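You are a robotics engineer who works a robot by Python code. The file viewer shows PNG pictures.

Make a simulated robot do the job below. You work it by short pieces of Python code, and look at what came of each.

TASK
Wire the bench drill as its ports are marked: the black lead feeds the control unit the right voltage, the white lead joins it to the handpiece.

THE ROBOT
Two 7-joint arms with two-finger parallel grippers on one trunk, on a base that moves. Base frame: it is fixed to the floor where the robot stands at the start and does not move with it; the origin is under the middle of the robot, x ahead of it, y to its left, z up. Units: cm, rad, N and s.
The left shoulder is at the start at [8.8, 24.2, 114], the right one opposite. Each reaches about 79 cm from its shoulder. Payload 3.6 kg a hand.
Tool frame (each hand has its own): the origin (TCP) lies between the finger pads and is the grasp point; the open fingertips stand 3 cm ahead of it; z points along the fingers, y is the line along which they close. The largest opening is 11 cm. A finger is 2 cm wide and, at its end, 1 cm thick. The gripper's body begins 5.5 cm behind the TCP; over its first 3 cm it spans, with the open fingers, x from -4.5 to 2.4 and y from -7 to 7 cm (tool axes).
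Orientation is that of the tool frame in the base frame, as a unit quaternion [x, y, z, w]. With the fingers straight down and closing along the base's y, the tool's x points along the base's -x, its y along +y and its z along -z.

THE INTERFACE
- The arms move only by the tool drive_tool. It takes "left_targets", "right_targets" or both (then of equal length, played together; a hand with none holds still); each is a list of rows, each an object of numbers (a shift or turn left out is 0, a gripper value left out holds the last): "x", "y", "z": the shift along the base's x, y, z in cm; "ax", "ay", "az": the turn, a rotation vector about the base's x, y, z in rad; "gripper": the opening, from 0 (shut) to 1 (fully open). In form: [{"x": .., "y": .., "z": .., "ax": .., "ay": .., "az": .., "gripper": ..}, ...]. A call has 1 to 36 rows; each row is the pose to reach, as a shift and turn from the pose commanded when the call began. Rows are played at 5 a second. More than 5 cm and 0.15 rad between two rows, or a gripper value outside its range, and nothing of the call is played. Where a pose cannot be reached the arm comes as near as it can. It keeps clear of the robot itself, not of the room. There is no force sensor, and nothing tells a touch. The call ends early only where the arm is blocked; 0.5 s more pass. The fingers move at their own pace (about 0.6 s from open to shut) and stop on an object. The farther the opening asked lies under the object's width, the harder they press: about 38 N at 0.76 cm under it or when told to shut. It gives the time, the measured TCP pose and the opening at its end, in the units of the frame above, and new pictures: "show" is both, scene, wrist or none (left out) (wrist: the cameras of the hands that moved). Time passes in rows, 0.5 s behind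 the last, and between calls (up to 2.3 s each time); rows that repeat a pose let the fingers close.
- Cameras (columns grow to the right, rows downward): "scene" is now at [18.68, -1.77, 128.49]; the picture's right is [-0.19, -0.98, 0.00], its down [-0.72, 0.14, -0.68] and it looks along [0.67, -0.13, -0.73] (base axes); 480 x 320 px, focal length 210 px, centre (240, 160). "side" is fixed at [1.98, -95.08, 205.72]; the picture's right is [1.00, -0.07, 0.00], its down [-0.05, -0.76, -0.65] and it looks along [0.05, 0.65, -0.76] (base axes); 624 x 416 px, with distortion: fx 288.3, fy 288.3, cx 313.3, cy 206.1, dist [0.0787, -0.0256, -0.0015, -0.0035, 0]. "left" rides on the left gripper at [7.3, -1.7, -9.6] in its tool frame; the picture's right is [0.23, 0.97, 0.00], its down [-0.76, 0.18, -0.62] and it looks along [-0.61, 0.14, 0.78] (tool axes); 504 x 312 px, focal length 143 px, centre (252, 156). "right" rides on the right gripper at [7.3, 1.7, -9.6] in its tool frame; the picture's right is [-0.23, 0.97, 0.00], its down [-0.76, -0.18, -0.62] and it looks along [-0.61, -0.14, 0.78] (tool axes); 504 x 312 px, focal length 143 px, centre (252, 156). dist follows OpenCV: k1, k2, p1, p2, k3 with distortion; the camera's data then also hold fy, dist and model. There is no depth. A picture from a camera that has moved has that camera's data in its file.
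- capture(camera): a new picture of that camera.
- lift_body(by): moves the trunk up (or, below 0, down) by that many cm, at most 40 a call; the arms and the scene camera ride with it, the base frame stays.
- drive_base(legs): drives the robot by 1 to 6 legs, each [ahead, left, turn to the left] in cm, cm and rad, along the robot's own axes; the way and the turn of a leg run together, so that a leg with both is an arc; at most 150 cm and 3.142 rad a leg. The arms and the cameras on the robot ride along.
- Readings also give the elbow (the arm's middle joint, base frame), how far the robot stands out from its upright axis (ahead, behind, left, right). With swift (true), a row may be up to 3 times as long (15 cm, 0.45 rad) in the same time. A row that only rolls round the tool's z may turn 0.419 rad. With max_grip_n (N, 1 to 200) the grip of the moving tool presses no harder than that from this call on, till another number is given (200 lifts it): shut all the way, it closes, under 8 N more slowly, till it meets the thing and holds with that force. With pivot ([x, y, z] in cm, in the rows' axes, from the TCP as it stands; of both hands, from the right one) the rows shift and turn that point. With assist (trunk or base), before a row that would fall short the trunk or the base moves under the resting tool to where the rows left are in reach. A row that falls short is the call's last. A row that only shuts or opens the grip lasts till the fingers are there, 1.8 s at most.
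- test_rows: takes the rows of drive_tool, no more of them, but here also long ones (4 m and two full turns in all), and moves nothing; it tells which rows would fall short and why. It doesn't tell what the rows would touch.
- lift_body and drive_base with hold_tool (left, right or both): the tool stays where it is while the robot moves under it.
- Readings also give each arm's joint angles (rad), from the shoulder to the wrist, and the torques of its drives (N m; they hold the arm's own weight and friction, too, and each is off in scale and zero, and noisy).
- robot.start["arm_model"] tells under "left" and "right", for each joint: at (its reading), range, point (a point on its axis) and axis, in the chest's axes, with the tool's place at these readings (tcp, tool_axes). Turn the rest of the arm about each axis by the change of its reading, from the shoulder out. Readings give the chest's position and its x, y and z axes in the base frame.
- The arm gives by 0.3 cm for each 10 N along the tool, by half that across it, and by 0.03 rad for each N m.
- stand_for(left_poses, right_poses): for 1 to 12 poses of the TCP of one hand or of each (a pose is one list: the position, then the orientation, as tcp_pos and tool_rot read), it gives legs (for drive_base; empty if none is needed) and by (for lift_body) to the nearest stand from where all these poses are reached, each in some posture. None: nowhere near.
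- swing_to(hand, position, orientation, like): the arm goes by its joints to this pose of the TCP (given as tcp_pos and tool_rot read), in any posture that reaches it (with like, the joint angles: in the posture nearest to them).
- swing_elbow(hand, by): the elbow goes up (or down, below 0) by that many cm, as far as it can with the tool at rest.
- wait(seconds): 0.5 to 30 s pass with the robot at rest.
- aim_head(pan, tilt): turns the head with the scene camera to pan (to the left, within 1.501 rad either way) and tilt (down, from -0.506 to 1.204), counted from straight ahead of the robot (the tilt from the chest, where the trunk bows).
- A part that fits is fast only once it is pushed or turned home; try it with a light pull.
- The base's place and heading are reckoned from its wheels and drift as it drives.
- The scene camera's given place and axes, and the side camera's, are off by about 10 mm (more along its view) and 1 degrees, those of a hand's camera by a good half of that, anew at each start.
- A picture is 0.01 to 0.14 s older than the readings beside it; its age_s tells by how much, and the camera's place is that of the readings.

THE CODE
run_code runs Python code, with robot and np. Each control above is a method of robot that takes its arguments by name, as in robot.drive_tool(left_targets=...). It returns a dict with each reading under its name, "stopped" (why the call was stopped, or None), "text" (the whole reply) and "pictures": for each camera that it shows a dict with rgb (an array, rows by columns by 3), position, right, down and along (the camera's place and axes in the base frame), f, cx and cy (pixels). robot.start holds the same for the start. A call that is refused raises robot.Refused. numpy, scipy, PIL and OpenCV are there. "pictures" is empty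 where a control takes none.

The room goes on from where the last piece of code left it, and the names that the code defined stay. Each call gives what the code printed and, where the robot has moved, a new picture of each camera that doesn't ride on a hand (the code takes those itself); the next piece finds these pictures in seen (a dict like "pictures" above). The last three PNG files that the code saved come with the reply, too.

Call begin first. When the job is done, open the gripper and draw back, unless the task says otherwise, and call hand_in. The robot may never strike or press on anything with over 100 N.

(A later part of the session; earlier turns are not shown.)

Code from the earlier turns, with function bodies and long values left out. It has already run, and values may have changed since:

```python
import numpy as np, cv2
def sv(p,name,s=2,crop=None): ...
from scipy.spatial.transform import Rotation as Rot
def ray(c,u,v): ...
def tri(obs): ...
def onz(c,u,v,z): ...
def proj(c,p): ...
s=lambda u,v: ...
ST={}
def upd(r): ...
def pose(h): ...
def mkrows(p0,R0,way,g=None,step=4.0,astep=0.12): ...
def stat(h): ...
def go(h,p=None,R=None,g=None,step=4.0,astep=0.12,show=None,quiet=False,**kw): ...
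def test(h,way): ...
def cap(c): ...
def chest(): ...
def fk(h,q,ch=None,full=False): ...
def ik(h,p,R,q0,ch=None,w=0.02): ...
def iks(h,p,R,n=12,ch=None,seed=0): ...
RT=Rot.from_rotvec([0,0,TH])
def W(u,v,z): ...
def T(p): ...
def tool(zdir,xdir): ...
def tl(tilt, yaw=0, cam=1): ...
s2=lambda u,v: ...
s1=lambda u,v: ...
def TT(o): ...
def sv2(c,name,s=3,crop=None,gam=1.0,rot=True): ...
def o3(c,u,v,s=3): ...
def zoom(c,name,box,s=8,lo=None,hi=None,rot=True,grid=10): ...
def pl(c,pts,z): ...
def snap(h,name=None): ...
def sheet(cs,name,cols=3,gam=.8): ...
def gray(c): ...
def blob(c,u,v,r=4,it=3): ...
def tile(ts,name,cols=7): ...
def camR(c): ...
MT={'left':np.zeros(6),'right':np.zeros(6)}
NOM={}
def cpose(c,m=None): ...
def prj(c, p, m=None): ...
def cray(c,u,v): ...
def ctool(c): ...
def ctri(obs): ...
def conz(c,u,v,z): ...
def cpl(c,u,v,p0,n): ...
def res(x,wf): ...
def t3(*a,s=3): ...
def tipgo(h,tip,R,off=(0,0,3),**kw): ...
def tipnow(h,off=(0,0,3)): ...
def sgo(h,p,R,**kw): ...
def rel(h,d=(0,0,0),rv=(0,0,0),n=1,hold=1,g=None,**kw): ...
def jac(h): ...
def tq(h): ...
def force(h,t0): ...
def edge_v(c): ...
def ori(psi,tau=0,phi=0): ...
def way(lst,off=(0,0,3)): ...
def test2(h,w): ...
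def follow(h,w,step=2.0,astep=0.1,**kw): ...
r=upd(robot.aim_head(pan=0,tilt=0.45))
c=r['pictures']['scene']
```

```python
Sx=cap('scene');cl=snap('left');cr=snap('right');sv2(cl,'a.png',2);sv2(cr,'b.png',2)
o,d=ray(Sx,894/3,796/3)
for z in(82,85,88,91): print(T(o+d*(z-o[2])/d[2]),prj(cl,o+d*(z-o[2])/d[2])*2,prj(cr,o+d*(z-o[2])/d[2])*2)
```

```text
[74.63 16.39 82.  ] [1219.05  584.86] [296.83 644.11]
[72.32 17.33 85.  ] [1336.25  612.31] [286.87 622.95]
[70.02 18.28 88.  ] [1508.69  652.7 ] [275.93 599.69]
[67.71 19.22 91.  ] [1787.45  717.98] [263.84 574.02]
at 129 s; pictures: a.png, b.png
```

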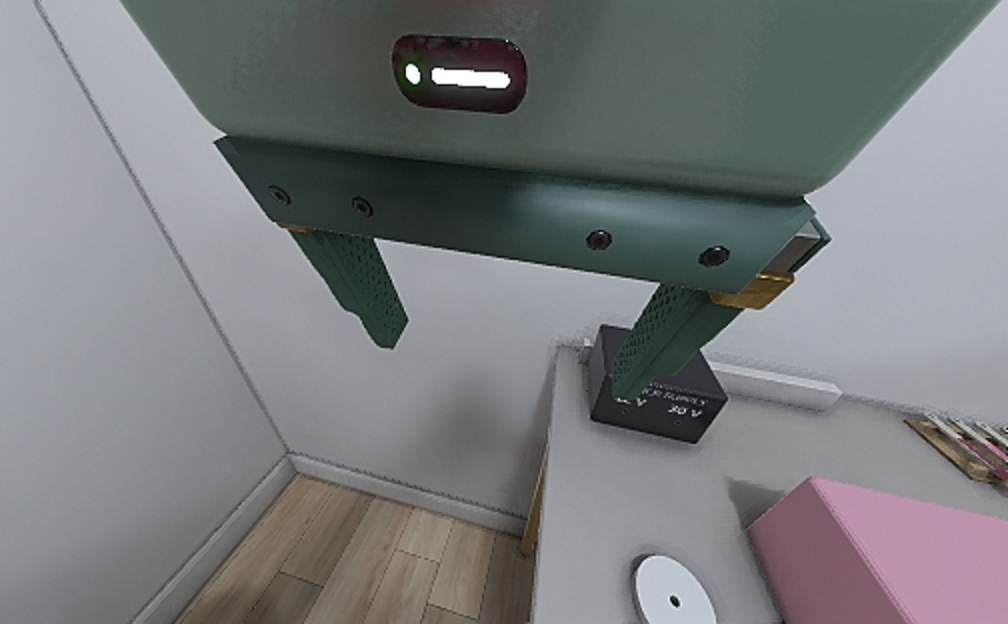

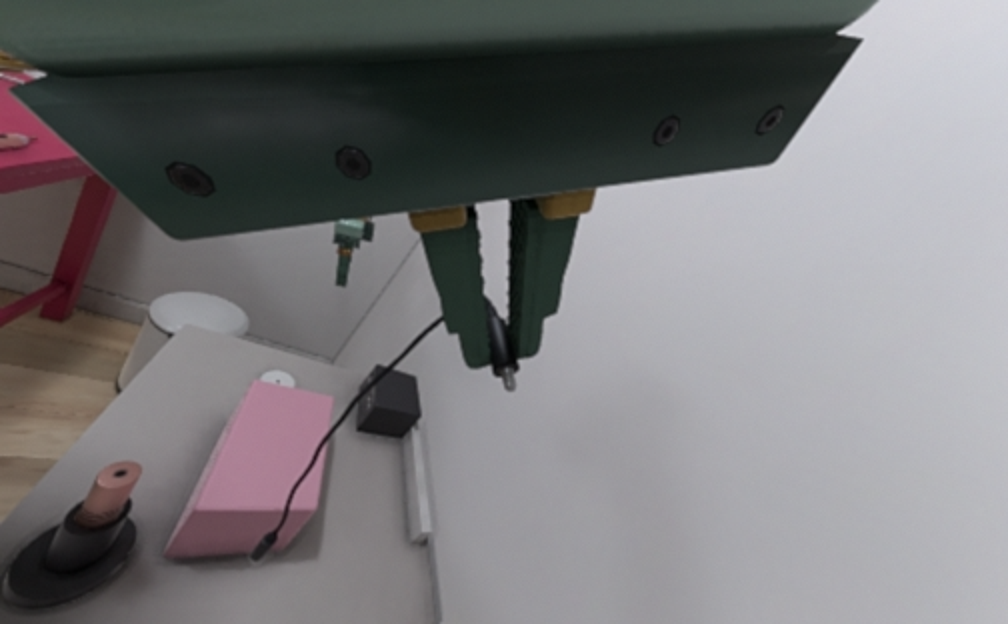

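```python
sgo('left',W(68,74,95),tl(25,-75,-1))
follow('right',way([((69,32,125),ori(270,55,35)),((74,49,123),ori(280,55,45))]),step=1.5)
upd(robot.wait(seconds=2));Sx=cap('scene');sv(Sx,'a.png',3);cl=snap('left');sv2(cl,'b.png',3)
```

```text
left tcp [82.4  57.99 94.88] rot [ 0.67  0.71 -0.15  0.16] open 10.96 elb [54.24, 75.15, 112.63] q [1.939, 1.307, -1.751, 1.515, 2.498, -1.613, -0.665]
2 every row is in reach
right [ 74.01  48.91 123.18] 1.1 [1.99, -0.094, -0.991, 1.299, 1.56, -1.618, 0.086]
at 141 s; pictures: scene, side, a.png, b.png
```

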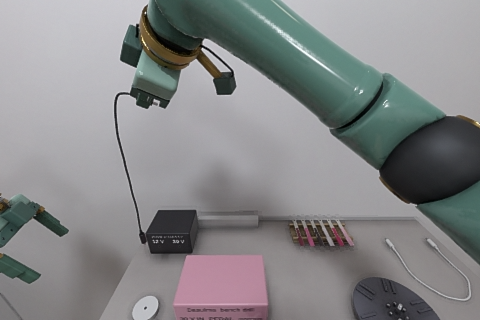

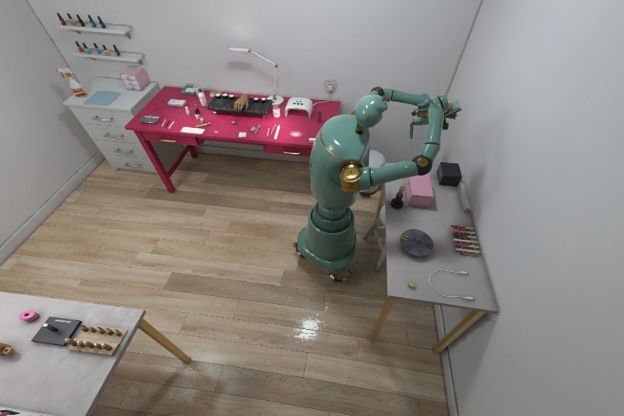

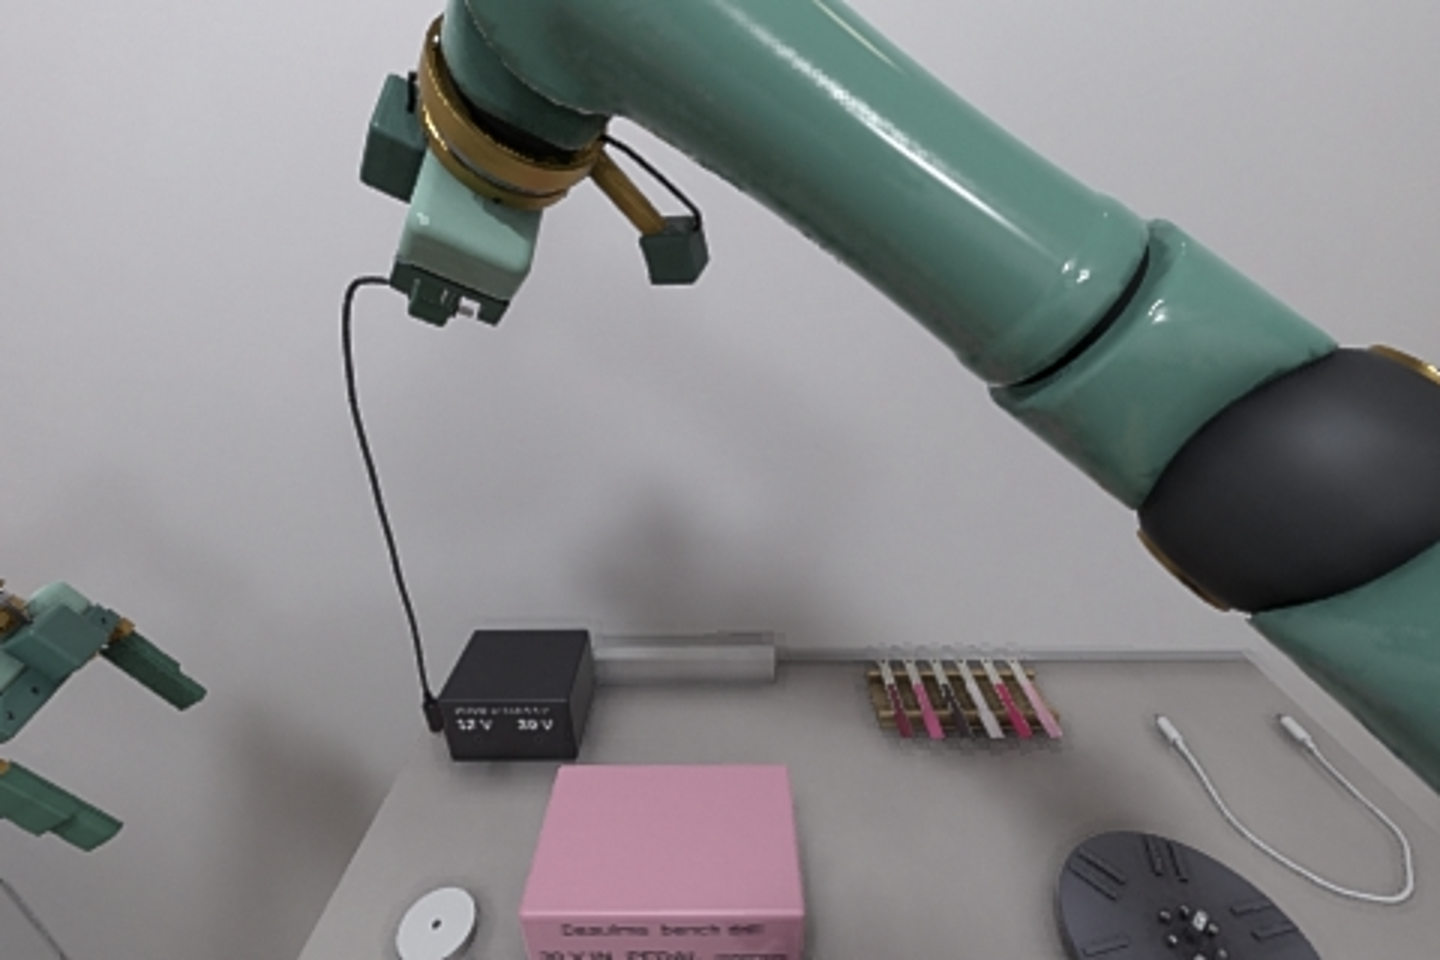

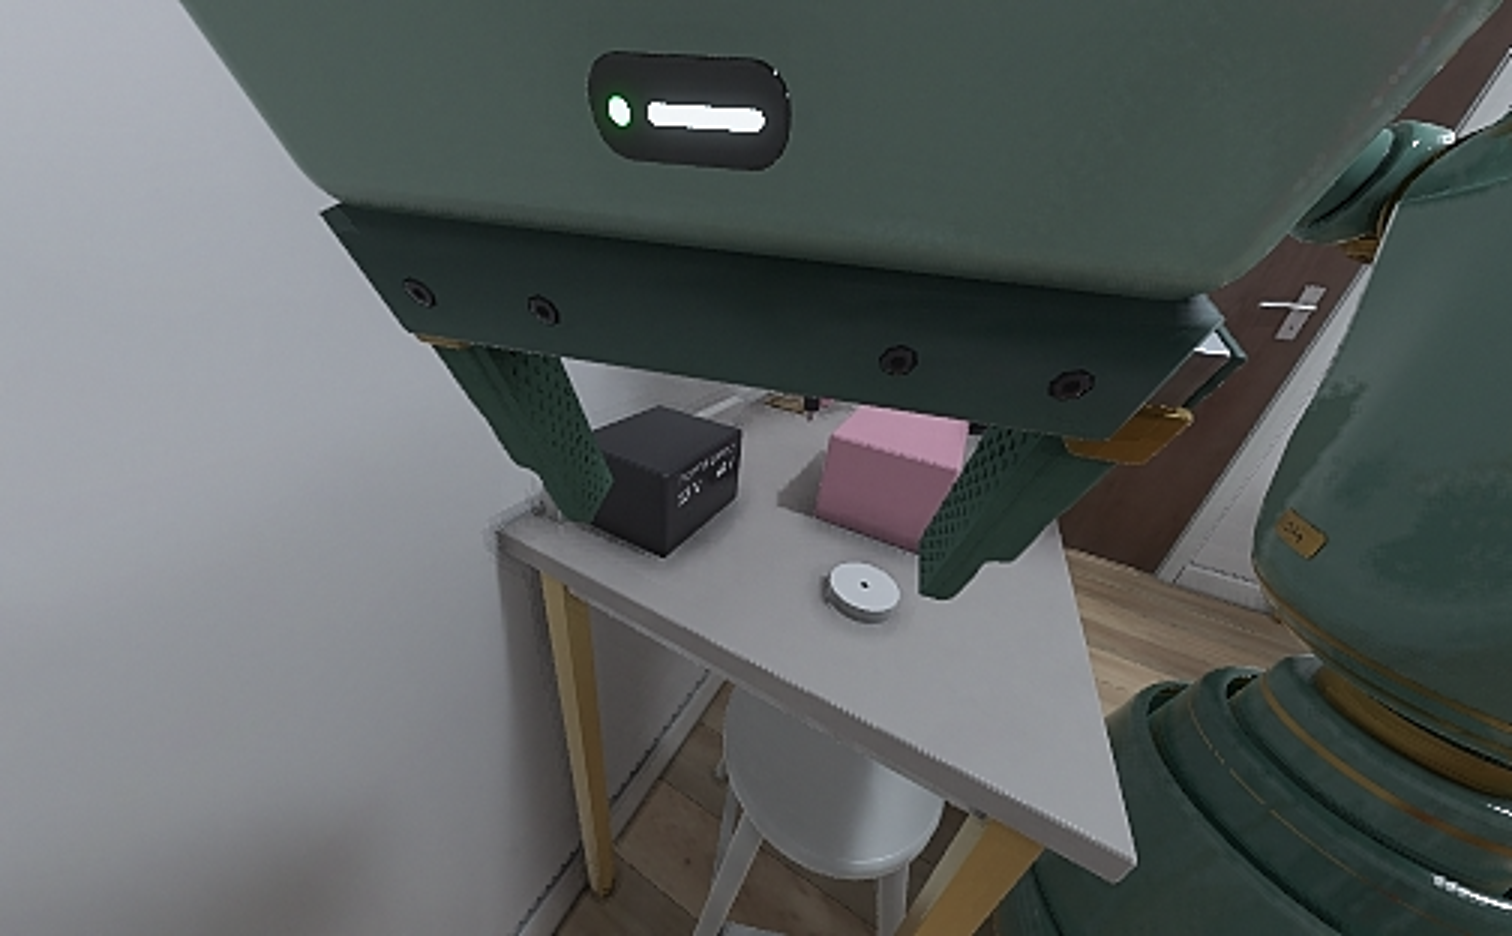

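```python
def mixtri(rays):
    A=np.zeros((3,3));b=np.zeros(3)
    for o,d in rays: M=np.eye(3)-np.outer(d,d);A+=M;b+=M@o
    p=np.linalg.solve(A,b);return T(p),[round(float(np.linalg.norm(np.cross(p-o,d))),2) for o,d in rays]
print(mixtri([ray(Sx,437/3,735/3),cray(cl,809/3,419/3)]))
print('check: psu corner',mixtri([ray(Sx,437/3,701/3),cray(cl,668/3,475/3)]))
follow('right',way([((76,49,113),ori(280,50,45))]),step=1.2)
upd(robot.wait(seconds=1));Sx=cap('scene');sv(Sx,'a.png',3);cl=snap('left');sv2(cl,'b.png',3)
```

```text
(array([73.61, 53.59, 89.73]), [0.56, 0.56])
check: psu corner (array([83.22, 58.54, 83.71]), [0.55, 0.55])
1 every row is in reach
right [ 75.81  49.01 113.1 ] 1.1 [1.817, -0.075, -1.086, 1.344, 1.471, -1.553, 0.058]
at 145 s; pictures: scene, side, a.png, b.png
```

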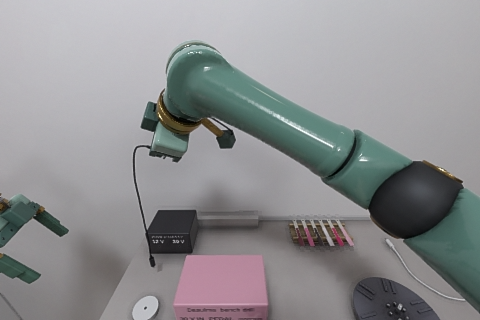

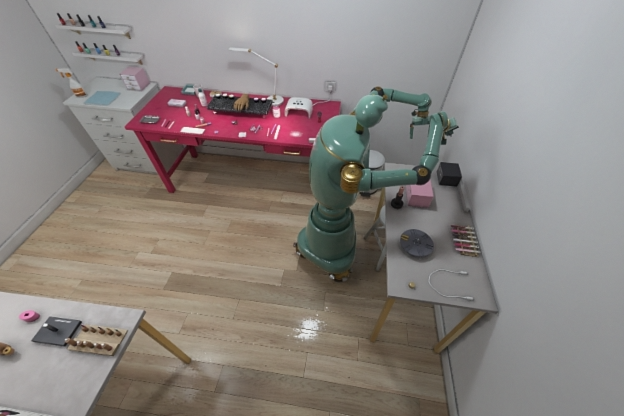

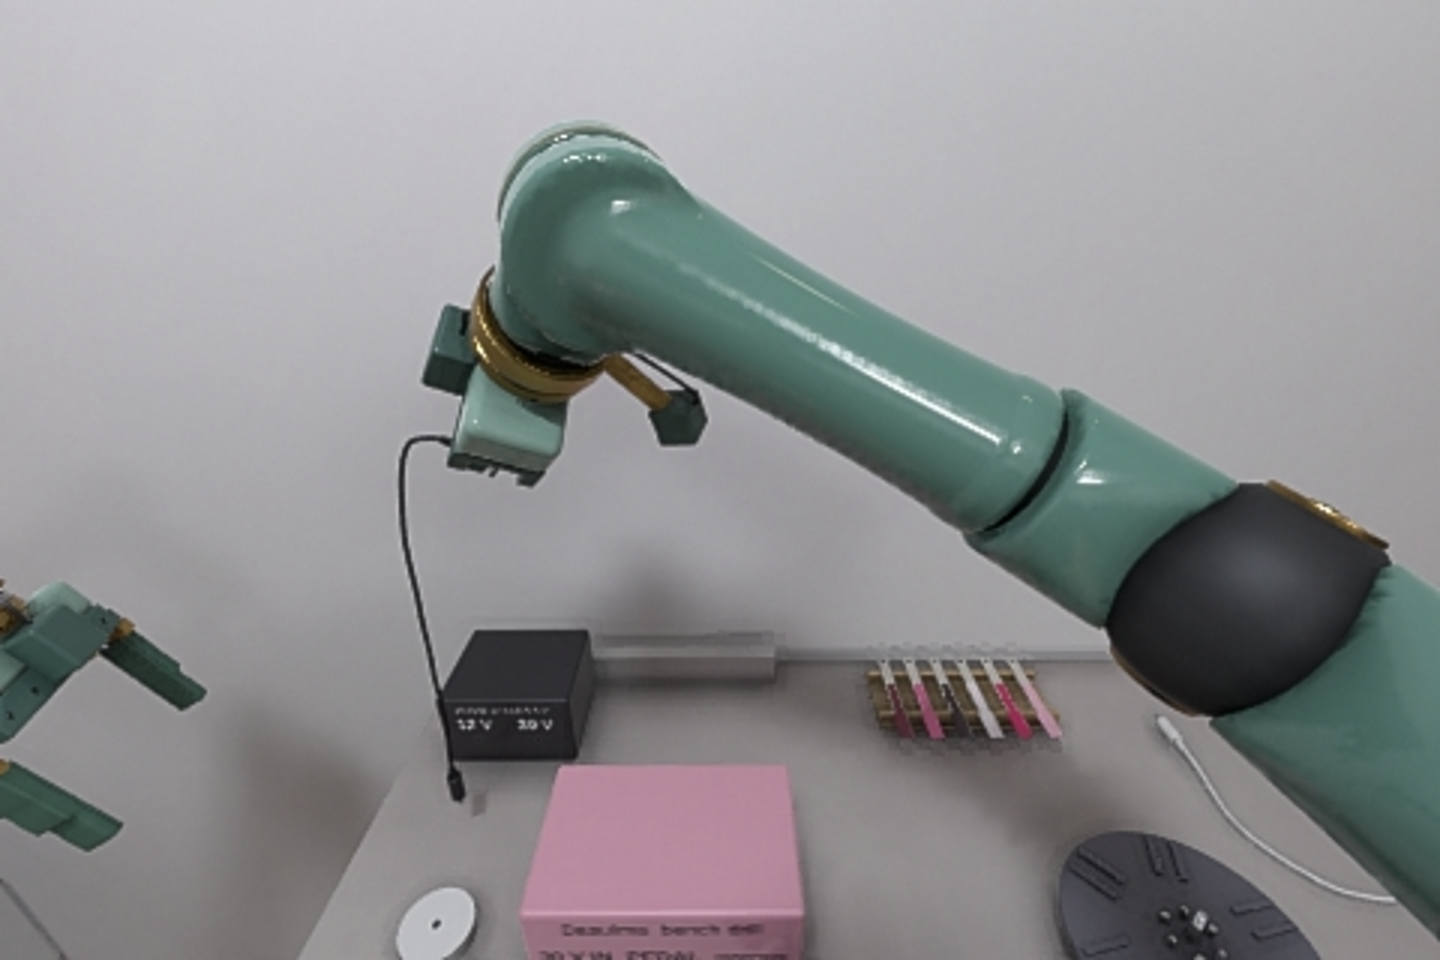

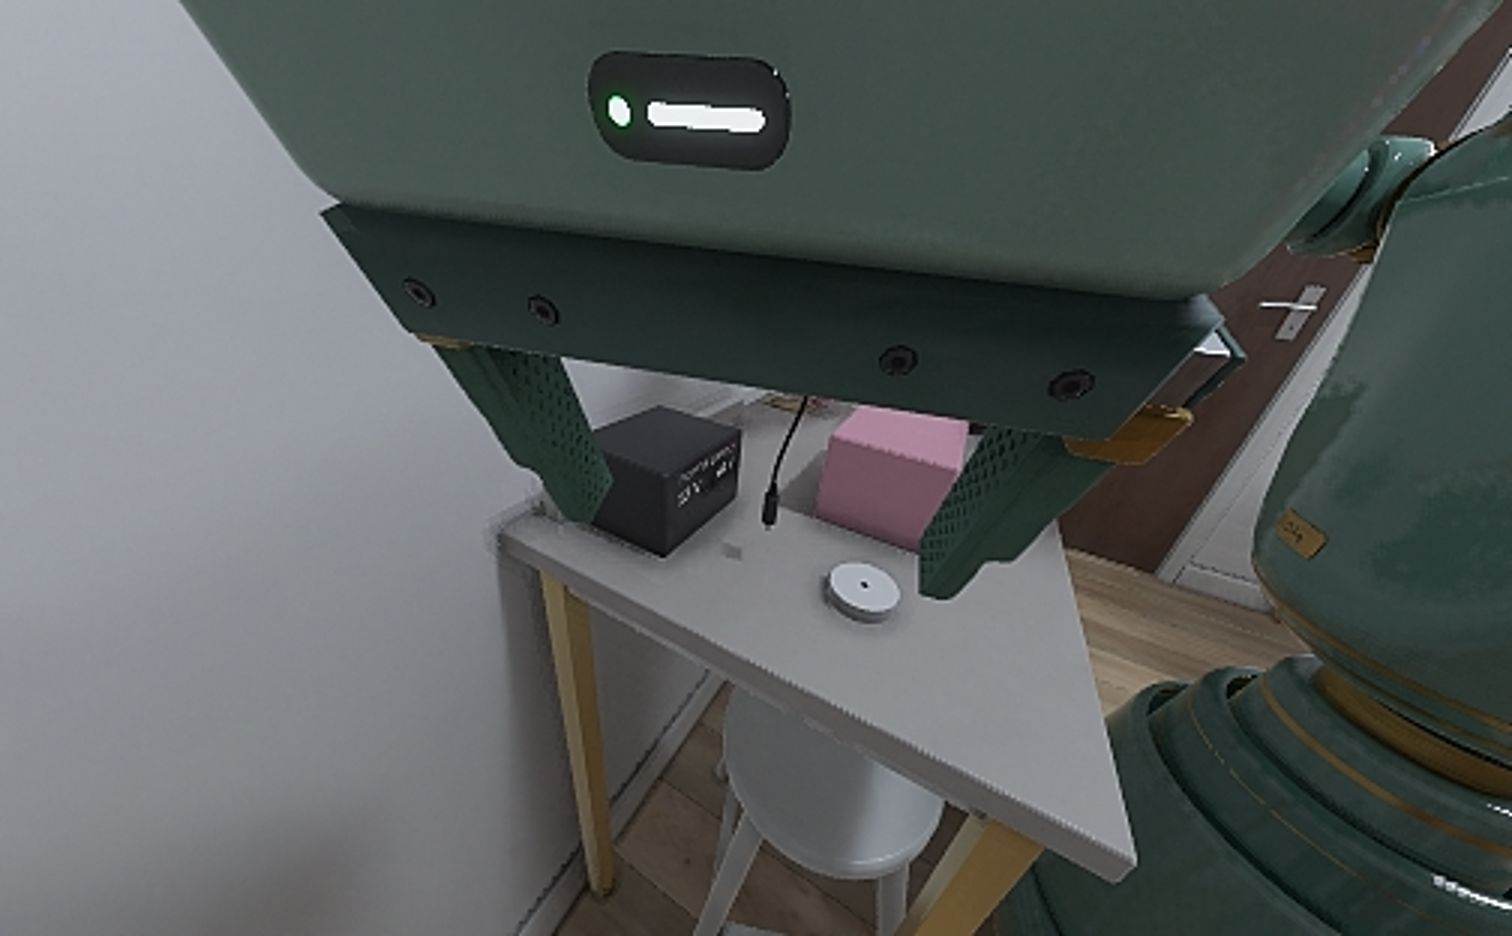

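```python
follow('right',way([((79,48.5,112),ori(280,50,45))]),step=1.0)
upd(robot.wait(seconds=1))
follow('right',way([((78.5,48.5,109.3),ori(280,50,45)),((72,48,106),ori(280,45,48)),((64,47,101),ori(280,38,52))]),step=1.0)
Sx=cap('scene');sv(Sx,'a.png',3);cl=snap('left');sv2(cl,'b.png',3)
```

```text
1 every row is in reach
right [ 79.17  48.3  111.8 ] 1.1 [1.794, -0.089, -1.073, 1.225, 1.442, -1.485, -0.068]
3 every row is in reach
right [ 63.94  47.15 100.99] 1.1 [1.688, 0.035, -1.265, 1.791, 1.585, -1.702, 0.461]
at 154 s; pictures: scene, side, a.png, b.png
```

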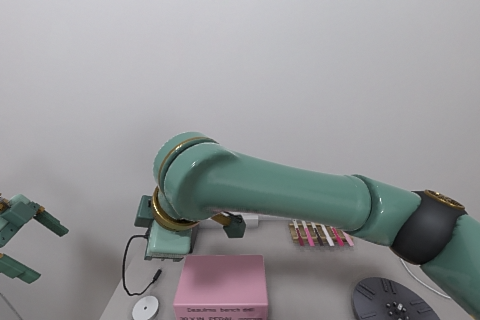

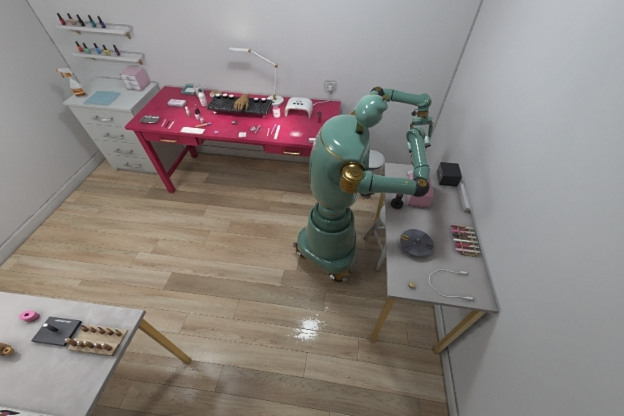

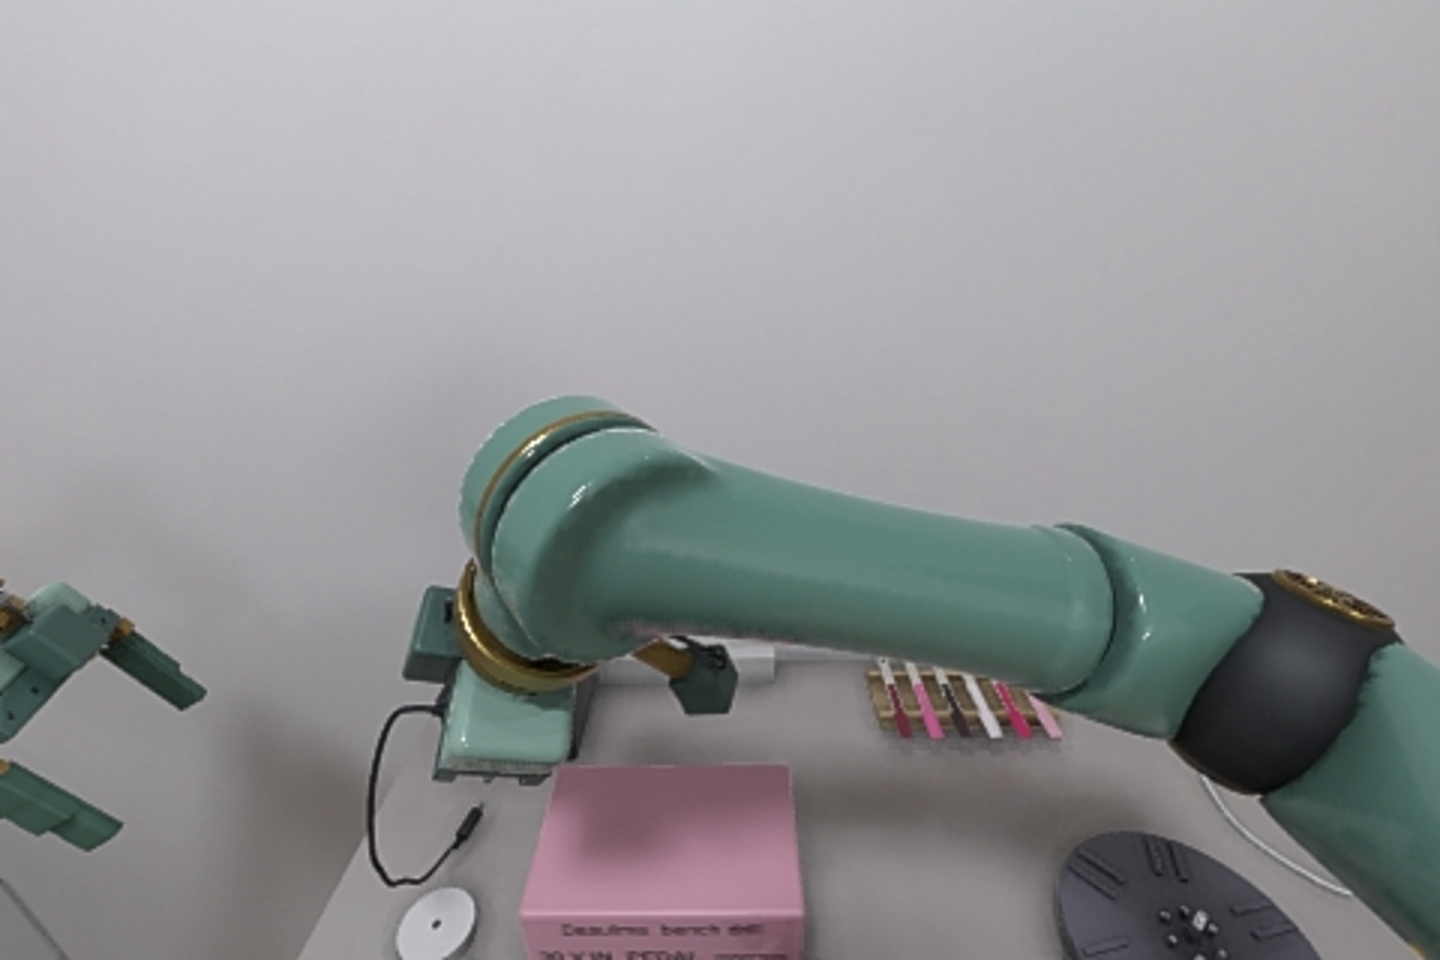

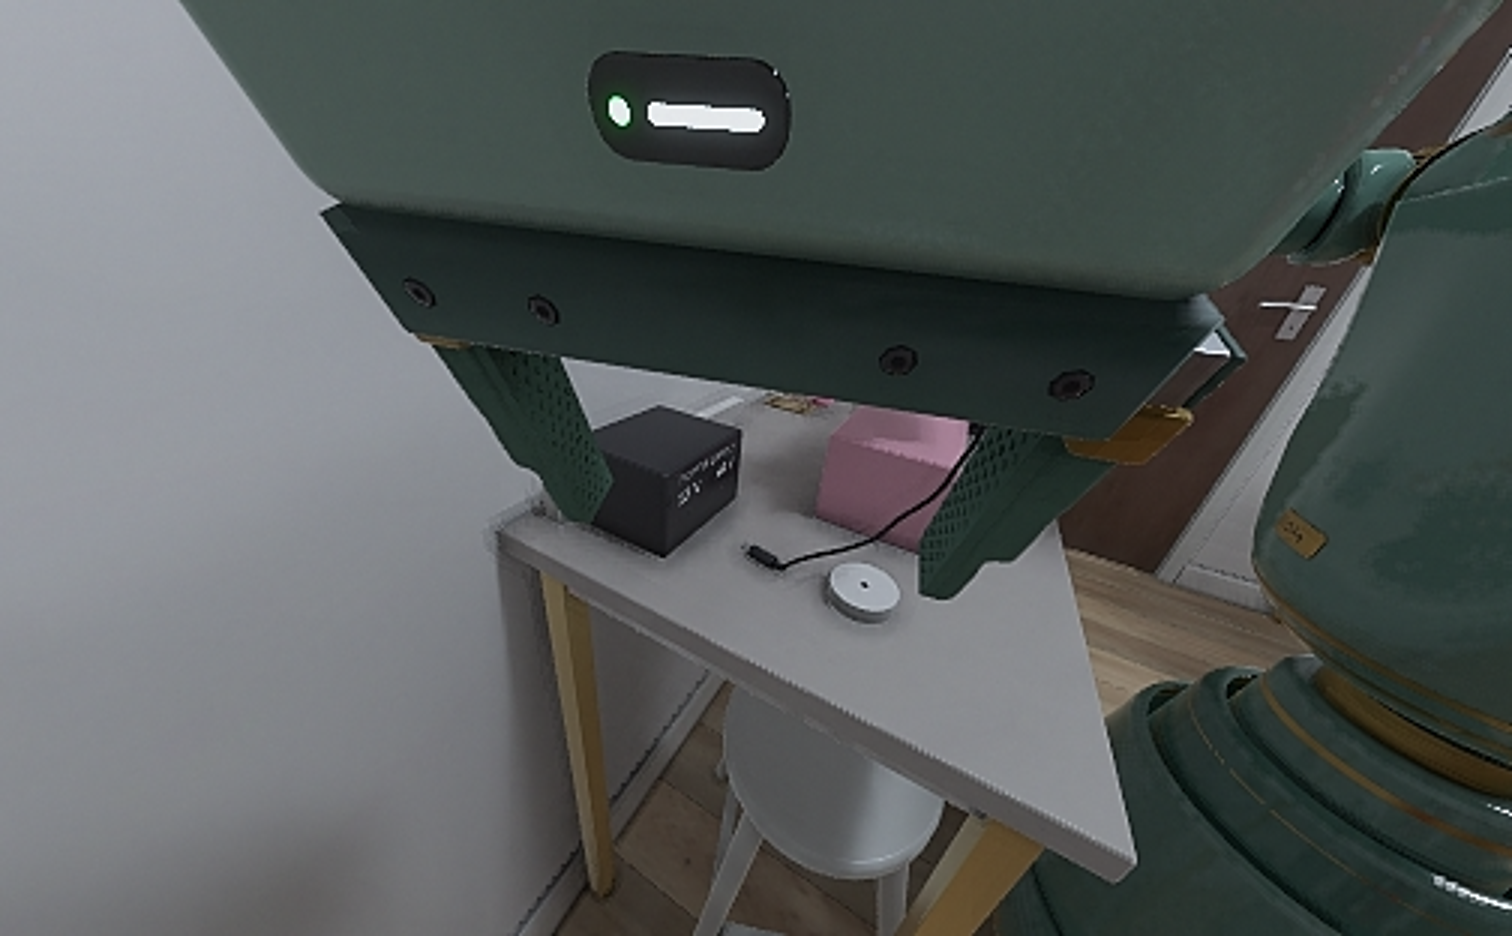

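```python
r=upd(robot.aim_head(pan=0.15,tilt=0.8))
follow('right',way([((57,44,93),ori(275,25,55)),((53,43,84),ori(275,10,60))]),step=1.2)
stat('right');Sx=cap('scene');sv(Sx,'a.png',3);cl=snap('left');sv2(cl,'b.png',3)
```

```text
2 every row is in reach
right [53.05 43.02 83.96] 1.1 [1.585, -0.038, -1.587, 1.831, 1.808, -1.81, 0.773]
right tcp [60.65 30.34 86.92] rot [-0.66  0.75  0.01  0.09] open 1.1 elb [57.6, -0.91, 105.24] q [1.585, -0.038, -1.587, 1.831, 1.808, -1.81, 0.773]
at 162 s; pictures: scene, side, a.png, b.png
```

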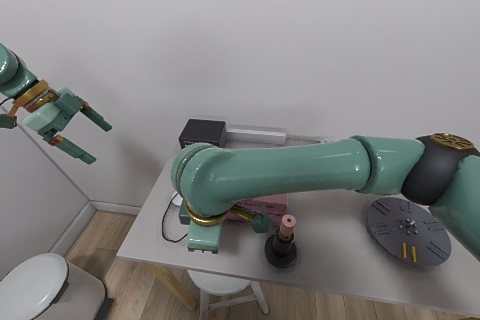

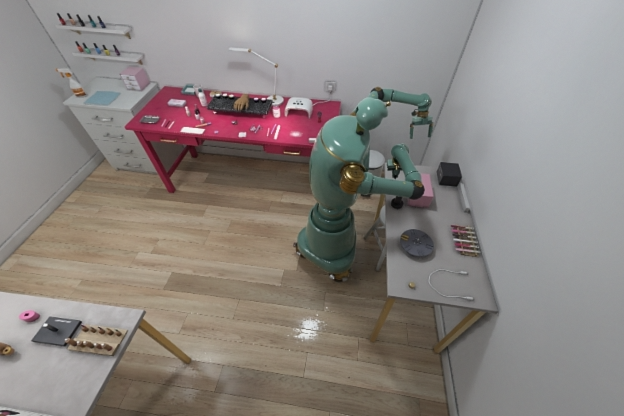

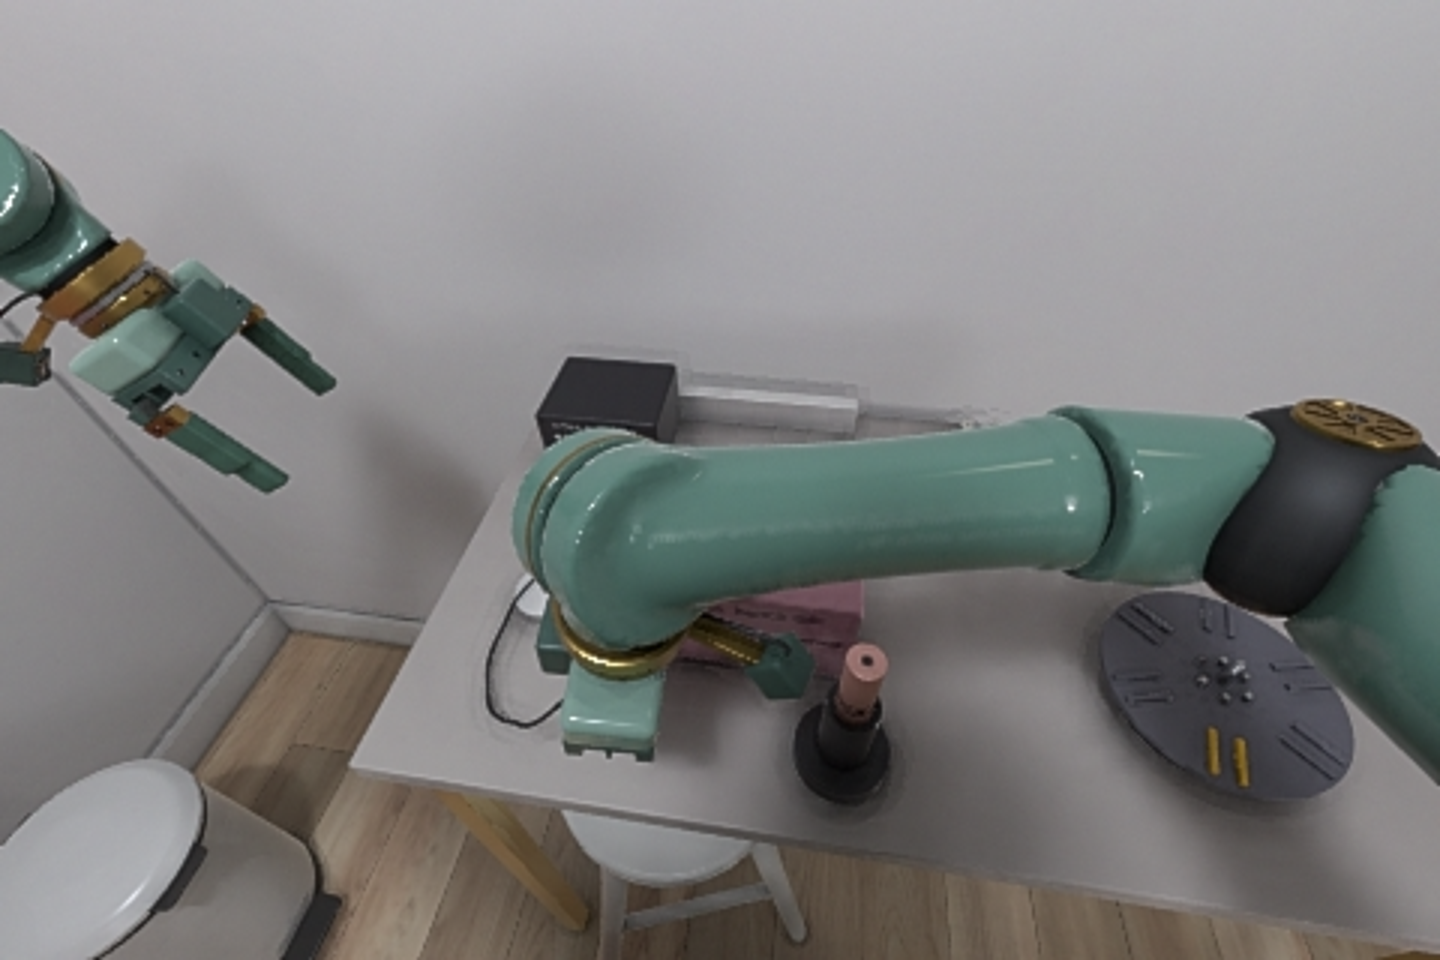

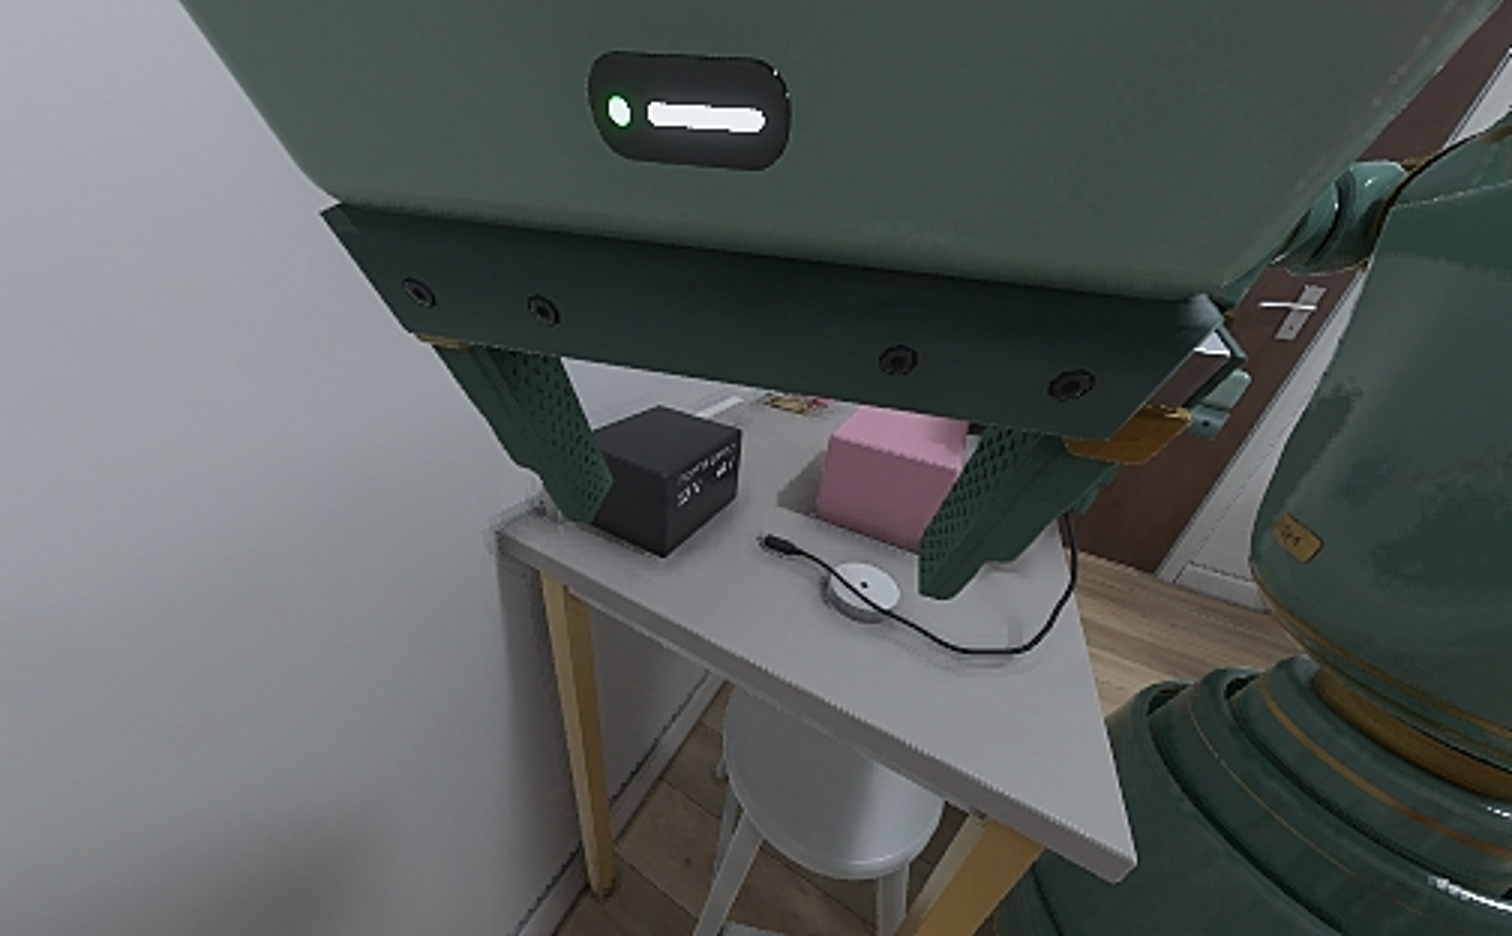

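```python
follow('right',way([((53.5,44.5,81),ori(275)),((53.5,44.5,76.55),ori(275))]),step=1.0)
rel('right',g=0.25,hold=3);rel('right',(0,0,6),n=4)
follow('right',way([((53.5,44.5,98),ori(275,10,60)),((62,12,100),ori(230,15,20))]),step=3)
Sx=cap('scene');sv(Sx,'a.png',3)
sgo('left',W(66,60,96),tl(10,-90,-1));D1=snap('left','D1');sv2(D1,'b.png',3)
```

```text
2 every row is in reach
right [53.45 44.41 76.54] 1.1 [1.471, -0.175, -1.688, 1.513, 1.82, -1.801, 0.618]
3 every row is in reach
right [ 61.81  11.98 100.21] 2.68 [1.969, 0.946, -1.408, 2.215, 2.262, -1.946, 1.033]
left tcp [77.18 44.48 95.95] rot [ 0.78  0.62 -0.07  0.05] open 10.96 elb [59.87, 70.35, 115.85] q [2.091, 1.059, -1.841, 1.868, 2.344, -1.689, -0.288]
at 172 s; pictures: scene, side, a.png, b.png
```

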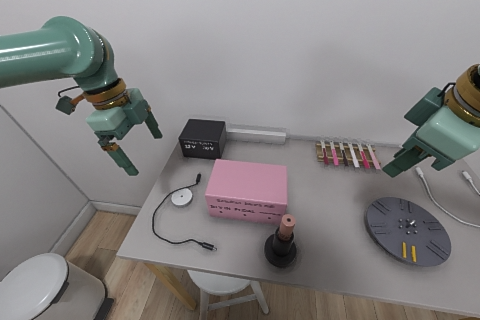

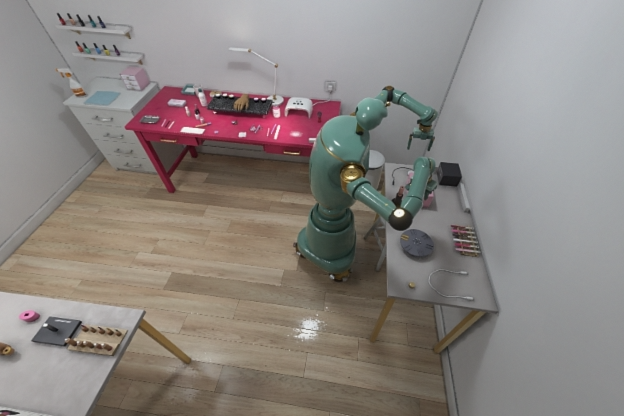

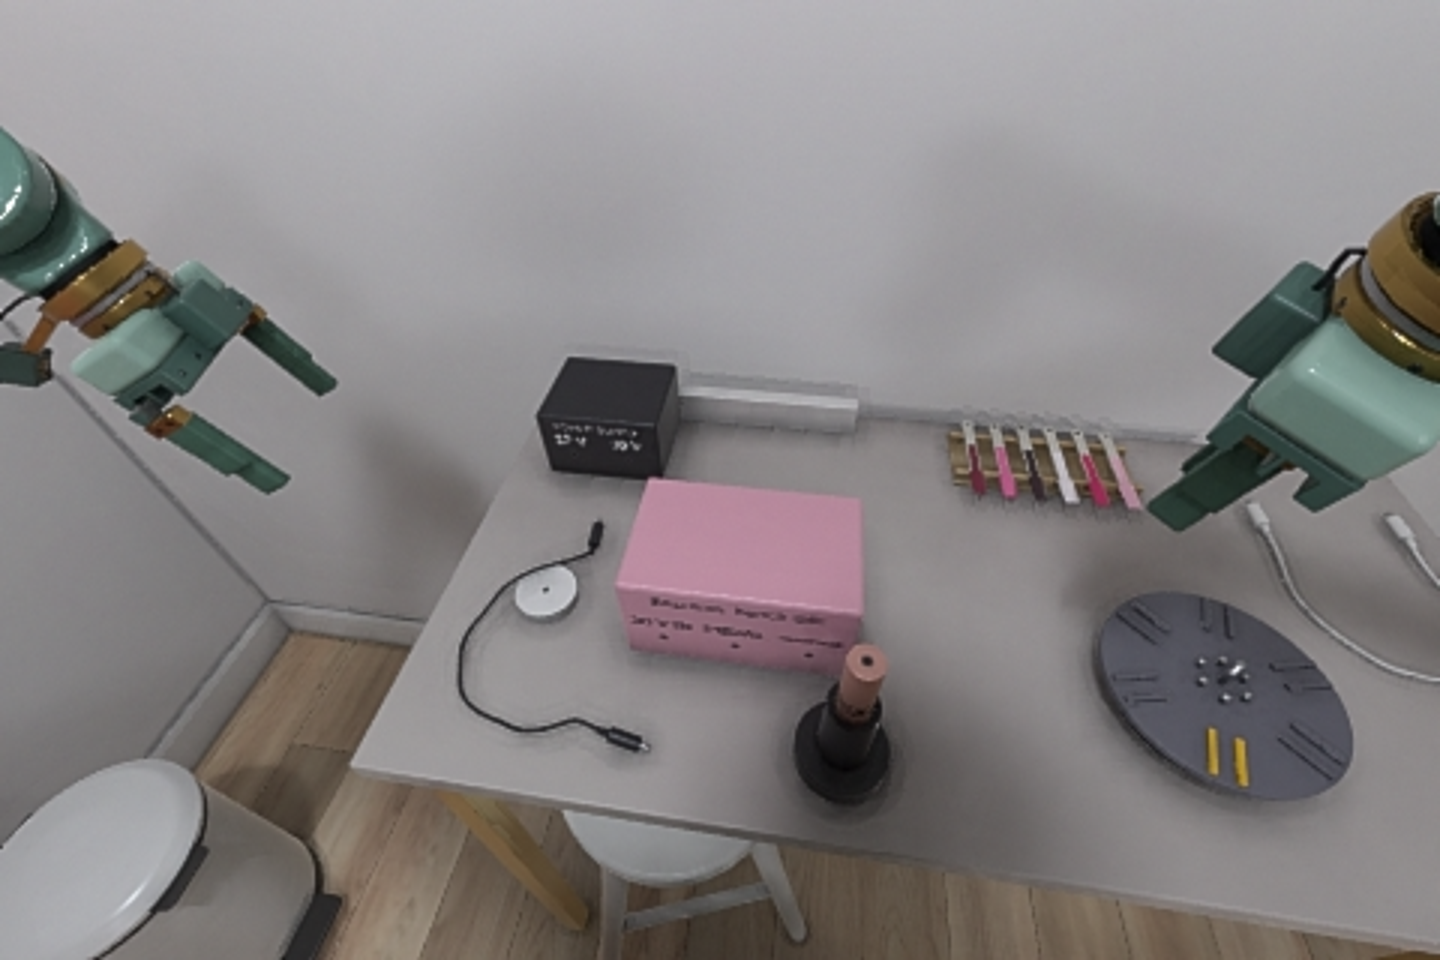

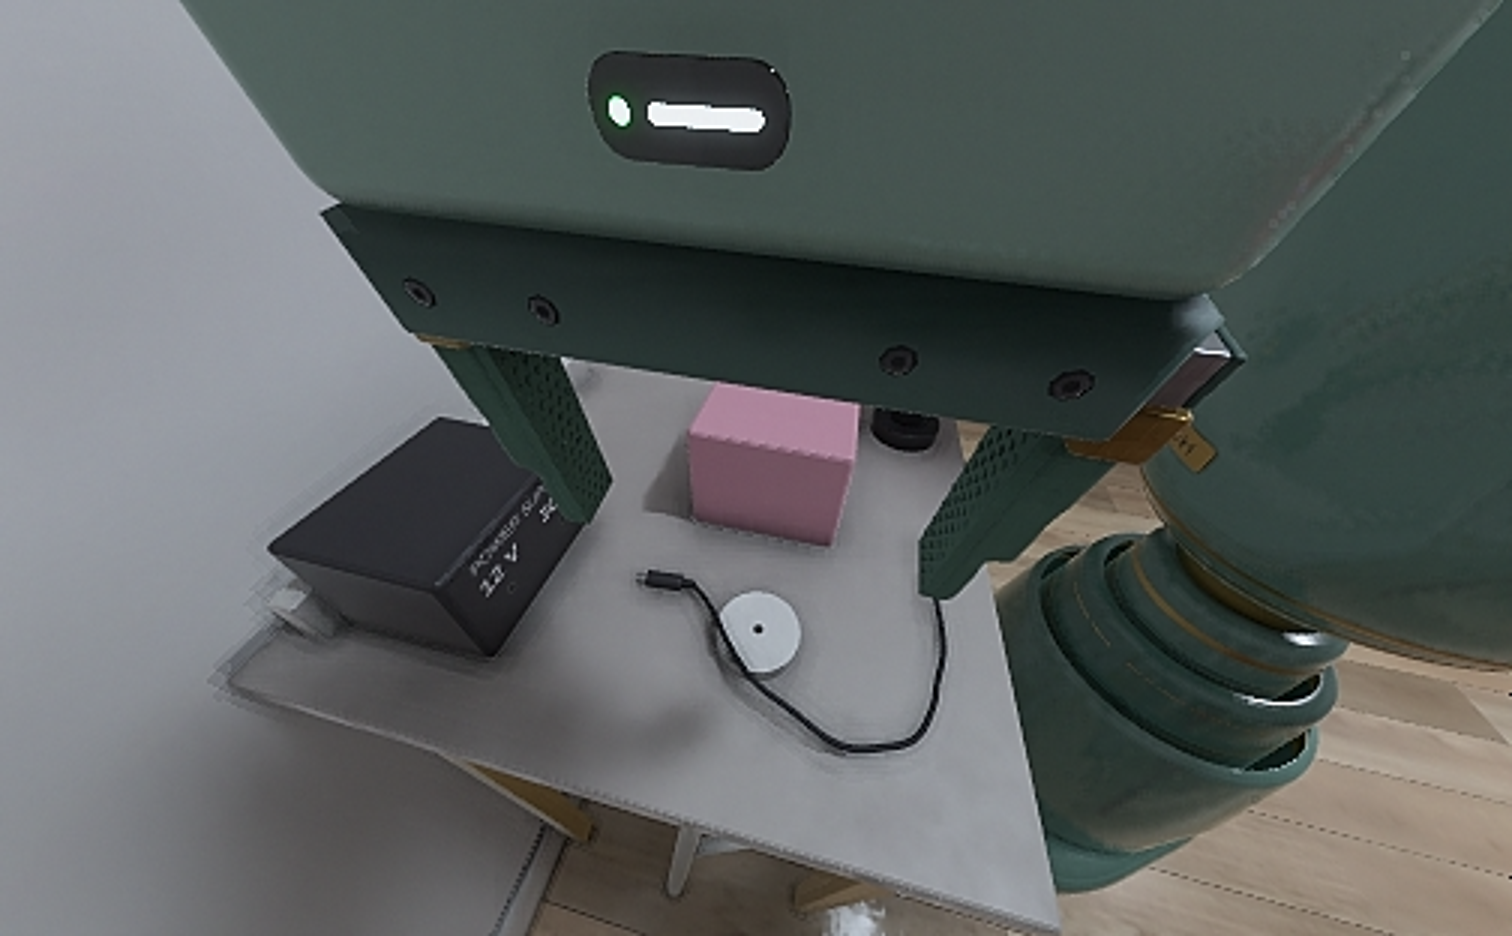

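```python
p,R=ctool(D1)
for u,v in[(408,333),(1104,440),(321,213),(1223,320),(200,30),(1480,20)]:
    q=cpl(D1,u/3,v/3,p+R.apply([2.4,0,0]),R.apply([1,0,0]));print(R.inv().apply(q-p))
print('plug1',[T(conz(D1,u/3,v/3,76.65)) for u,v in[(637,575),(648,577),(682,581),(692,584)]])
def boxpts(x,y,z,d=.5):
    g=[np.linspace(a,b,max(2,int((b-a)/d)+1)) for a,b in(x,y,z)];G=np.array(np.meshgrid(*g,indexing='ij')).reshape(3,-1).T
    m=np.zeros(len(G),bool)
    for i,(a,b) in enumerate((x,y,z)): m|=np.isclose(G[:,i],a)|np.isclose(G[:,i],b)
    return G[m]
def gpts(h,w):
    sy=-1 if h=='left' else 1;o={}
    f=np.vstack([boxpts((-1,1),(w/2,w/2+1),(1,3),.25),boxpts((-1.1,1.1),(w/2,w/2+1.7),(-5.5,1))]);o['fing']=np.vstack([f,f*[1,-1,1]])
    o['body']=np.vstack([boxpts((-2.7,2.7),(-6.4,6.4),(-12,-5.5)),boxpts((-4.8,-2.6),(-3,3),(-12,-5.5))])
    a=np.linspace(0,6.28,30);o['wrist']=np.array([[4.6*np.cos(t),4.6*np.sin(t),z] for t in a for z in np.arange(-23,-11.9,1)])
    t,Rn=NOM[h];o['cam']=Rn.apply(boxpts((-1.9,1.9),(-1.9,1.9),(-3.8,.3))+(MT[h][:3] if h=='right' else 0))+t
    return o
OBS={'pink':('b',(61.45,73.4),(27.3,45.95),(76,85.55)),'psu':('b',(82.1,92.9),(47.4,60.3),(76,84.2)),'table':('b',(48.6,96),(-31,64.5),(73,76.1)),'trunk':('b',(92.6,96),(24.5,63),(76,80)),'wall':('b',(96,110),(-100,150),(0,250)),
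'hp':('c',55.27,27.75,1.35,76,90.3),'tube':('c',55.27,27.75,2.0,76,85),'stand':('c',55.27,27.75,4.0,76,77.8),'disc':('c',65.8,54.7,3.0,76,77.5),'carousel':('c',66,-1,10,76,83)}
def sd(o,Q):
    if o[0]=='b':
        lo=np.array([a[0] for a in o[1:]]);hi=np.array([a[1] for a in o[1:]]);d=np.maximum(lo-Q,Q-hi)
    else: d=np.c_[np.hypot(Q[:,0]-o[1],Q[:,1]-o[2])-o[3],np.maximum(o[4]-Q[:,2],Q[:,2]-o[5])]
    return np.linalg.norm(np.maximum(d,0),axis=1)+np.minimum(d.max(1),0)
def clear(h,tip,R,w=1.1,lim=2.0,off=(0,0,3)):
    p=W(*tip)-R.apply(off);out=[]
    for k,G in gpts(h,w).items():
        Q=RT.inv().apply(p+R.apply(G))
        for n,o in OBS.items():
            d=sd(o,Q).min()
            if d<lim: out.append((round(float(d),2),k,n))
    return sorted(out)
def hori(psi,t,roll=0):
    # plug heading psi, fingers tilted t toward the heading, camera on the tip side, leaning to the plug's left by roll
    y=np.radians(psi);return Rot.from_rotvec(-W(np.cos(y),np.sin(y),0)*np.radians(roll))*tl(t,psi,1)
for a in[(0,40,0),(-15,40,0),(-25,40,0),(0,40,15)]: print(a,clear('left',(73.9,51.3,76.85),hori(*a),2.4))
for a in[(0,40,0),(0,40,15),(0,40,25),(0,45,25)]: print('ins',a,clear('left',(81,50.9,79.3),hori(*a),1.1),clear('left',(77,50.9,79.3),hori(*a),2.4))
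```

```text
[ 2.4   5.11 -5.47]
[ 2.4  -5.26 -5.49]
[ 2.4   5.09 -7.26]
[ 2.4  -5.3  -7.23]
[ 2.4   4.93 -8.93]
[ 2.4  -5.14 -9.24]
plug1 [array([75.63, 52.35, 76.65]), array([74.78, 52.31, 76.65]), array([72.24, 52.04, 76.65]), array([71.45, 52.1 , 76.65])]
(0, 40, 0) [(-1.05, 'body', 'pink'), (0.11, 'fing', 'table'), (1.91, 'wrist', 'pink')]
(-15, 40, 0) [(0.05, 'body', 'pink'), (0.11, 'fing', 'table')]
(-25, 40, 0) [(0.11, 'fing', 'table'), (0.98, 'body', 'pink')]
(0, 40, 15) [(-0.44, 'fing', 'table'), (0.4, 'body', 'pink'), (1.85, 'fing', 'disc'), (1.88, 'body', 'disc')]
ins (0, 40, 0) [(-0.57, 'body', 'pink'), (0.33, 'fing', 'psu')] [(-1.45, 'body', 'pink')]
ins (0, 40, 15) [(0.07, 'body', 'pink'), (0.33, 'fing', 'psu')] [(0.02, 'body', 'pink')]
ins (0, 40, 25) [(0.33, 'fing', 'psu'), (1.41, 'body', 'pink'), (1.96, 'fing', 'table')] [(1.41, 'body', 'pink'), (1.69, 'fing', 'table')]
ins (0, 45, 25) [(0.39, 'fing', 'psu'), (0.9, 'body', 'pink'), (1.9, 'fing', 'table')] [(0.9, 'body', 'pink'), (1.63, 'fing', 'table')]
at 172 s; pictures: none, as the robot has not moved
```

```python
_gp=gpts
def gpts(h,w):
    o=_gp(h,w);o['body']=np.vstack([boxpts((-2.6,2.6),(-5.3,5.3),(-12,-5.5)),boxpts((-4.7,-2.6),(-3,3),(-12,-5.5))]);return o
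print(clear('left',(73.9,52.2,76.85),hori(2,40),2.4))
follow('left',way([((70,57,92),hori(20,20)),((73,54,84),hori(0,40))]),step=3,astep=.12)
rel('left',g=0.3,hold=2)
E1=snap('left','E1');sv2(E1,'a.png',3,gam=.8,rot=False);stat('left')
```

```text
[(0.11, 'fing', 'table'), (0.58, 'body', 'pink')]
3 every row is in reach
left [72.91 53.91 84.17] 10.96 [1.646, 0.946, -1.772, 2.131, 1.019, -1.395, -1.297]
left tcp [80.87 37.52 86.48] rot [ 0.94 -0.1   0.34  0.04] open 3.28 elb [62.48, 67.44, 108.04] q [1.646, 0.946, -1.77, 2.131, 1.019, -1.395, -1.299]
at 177 s; pictures: scene, side, a.png
```

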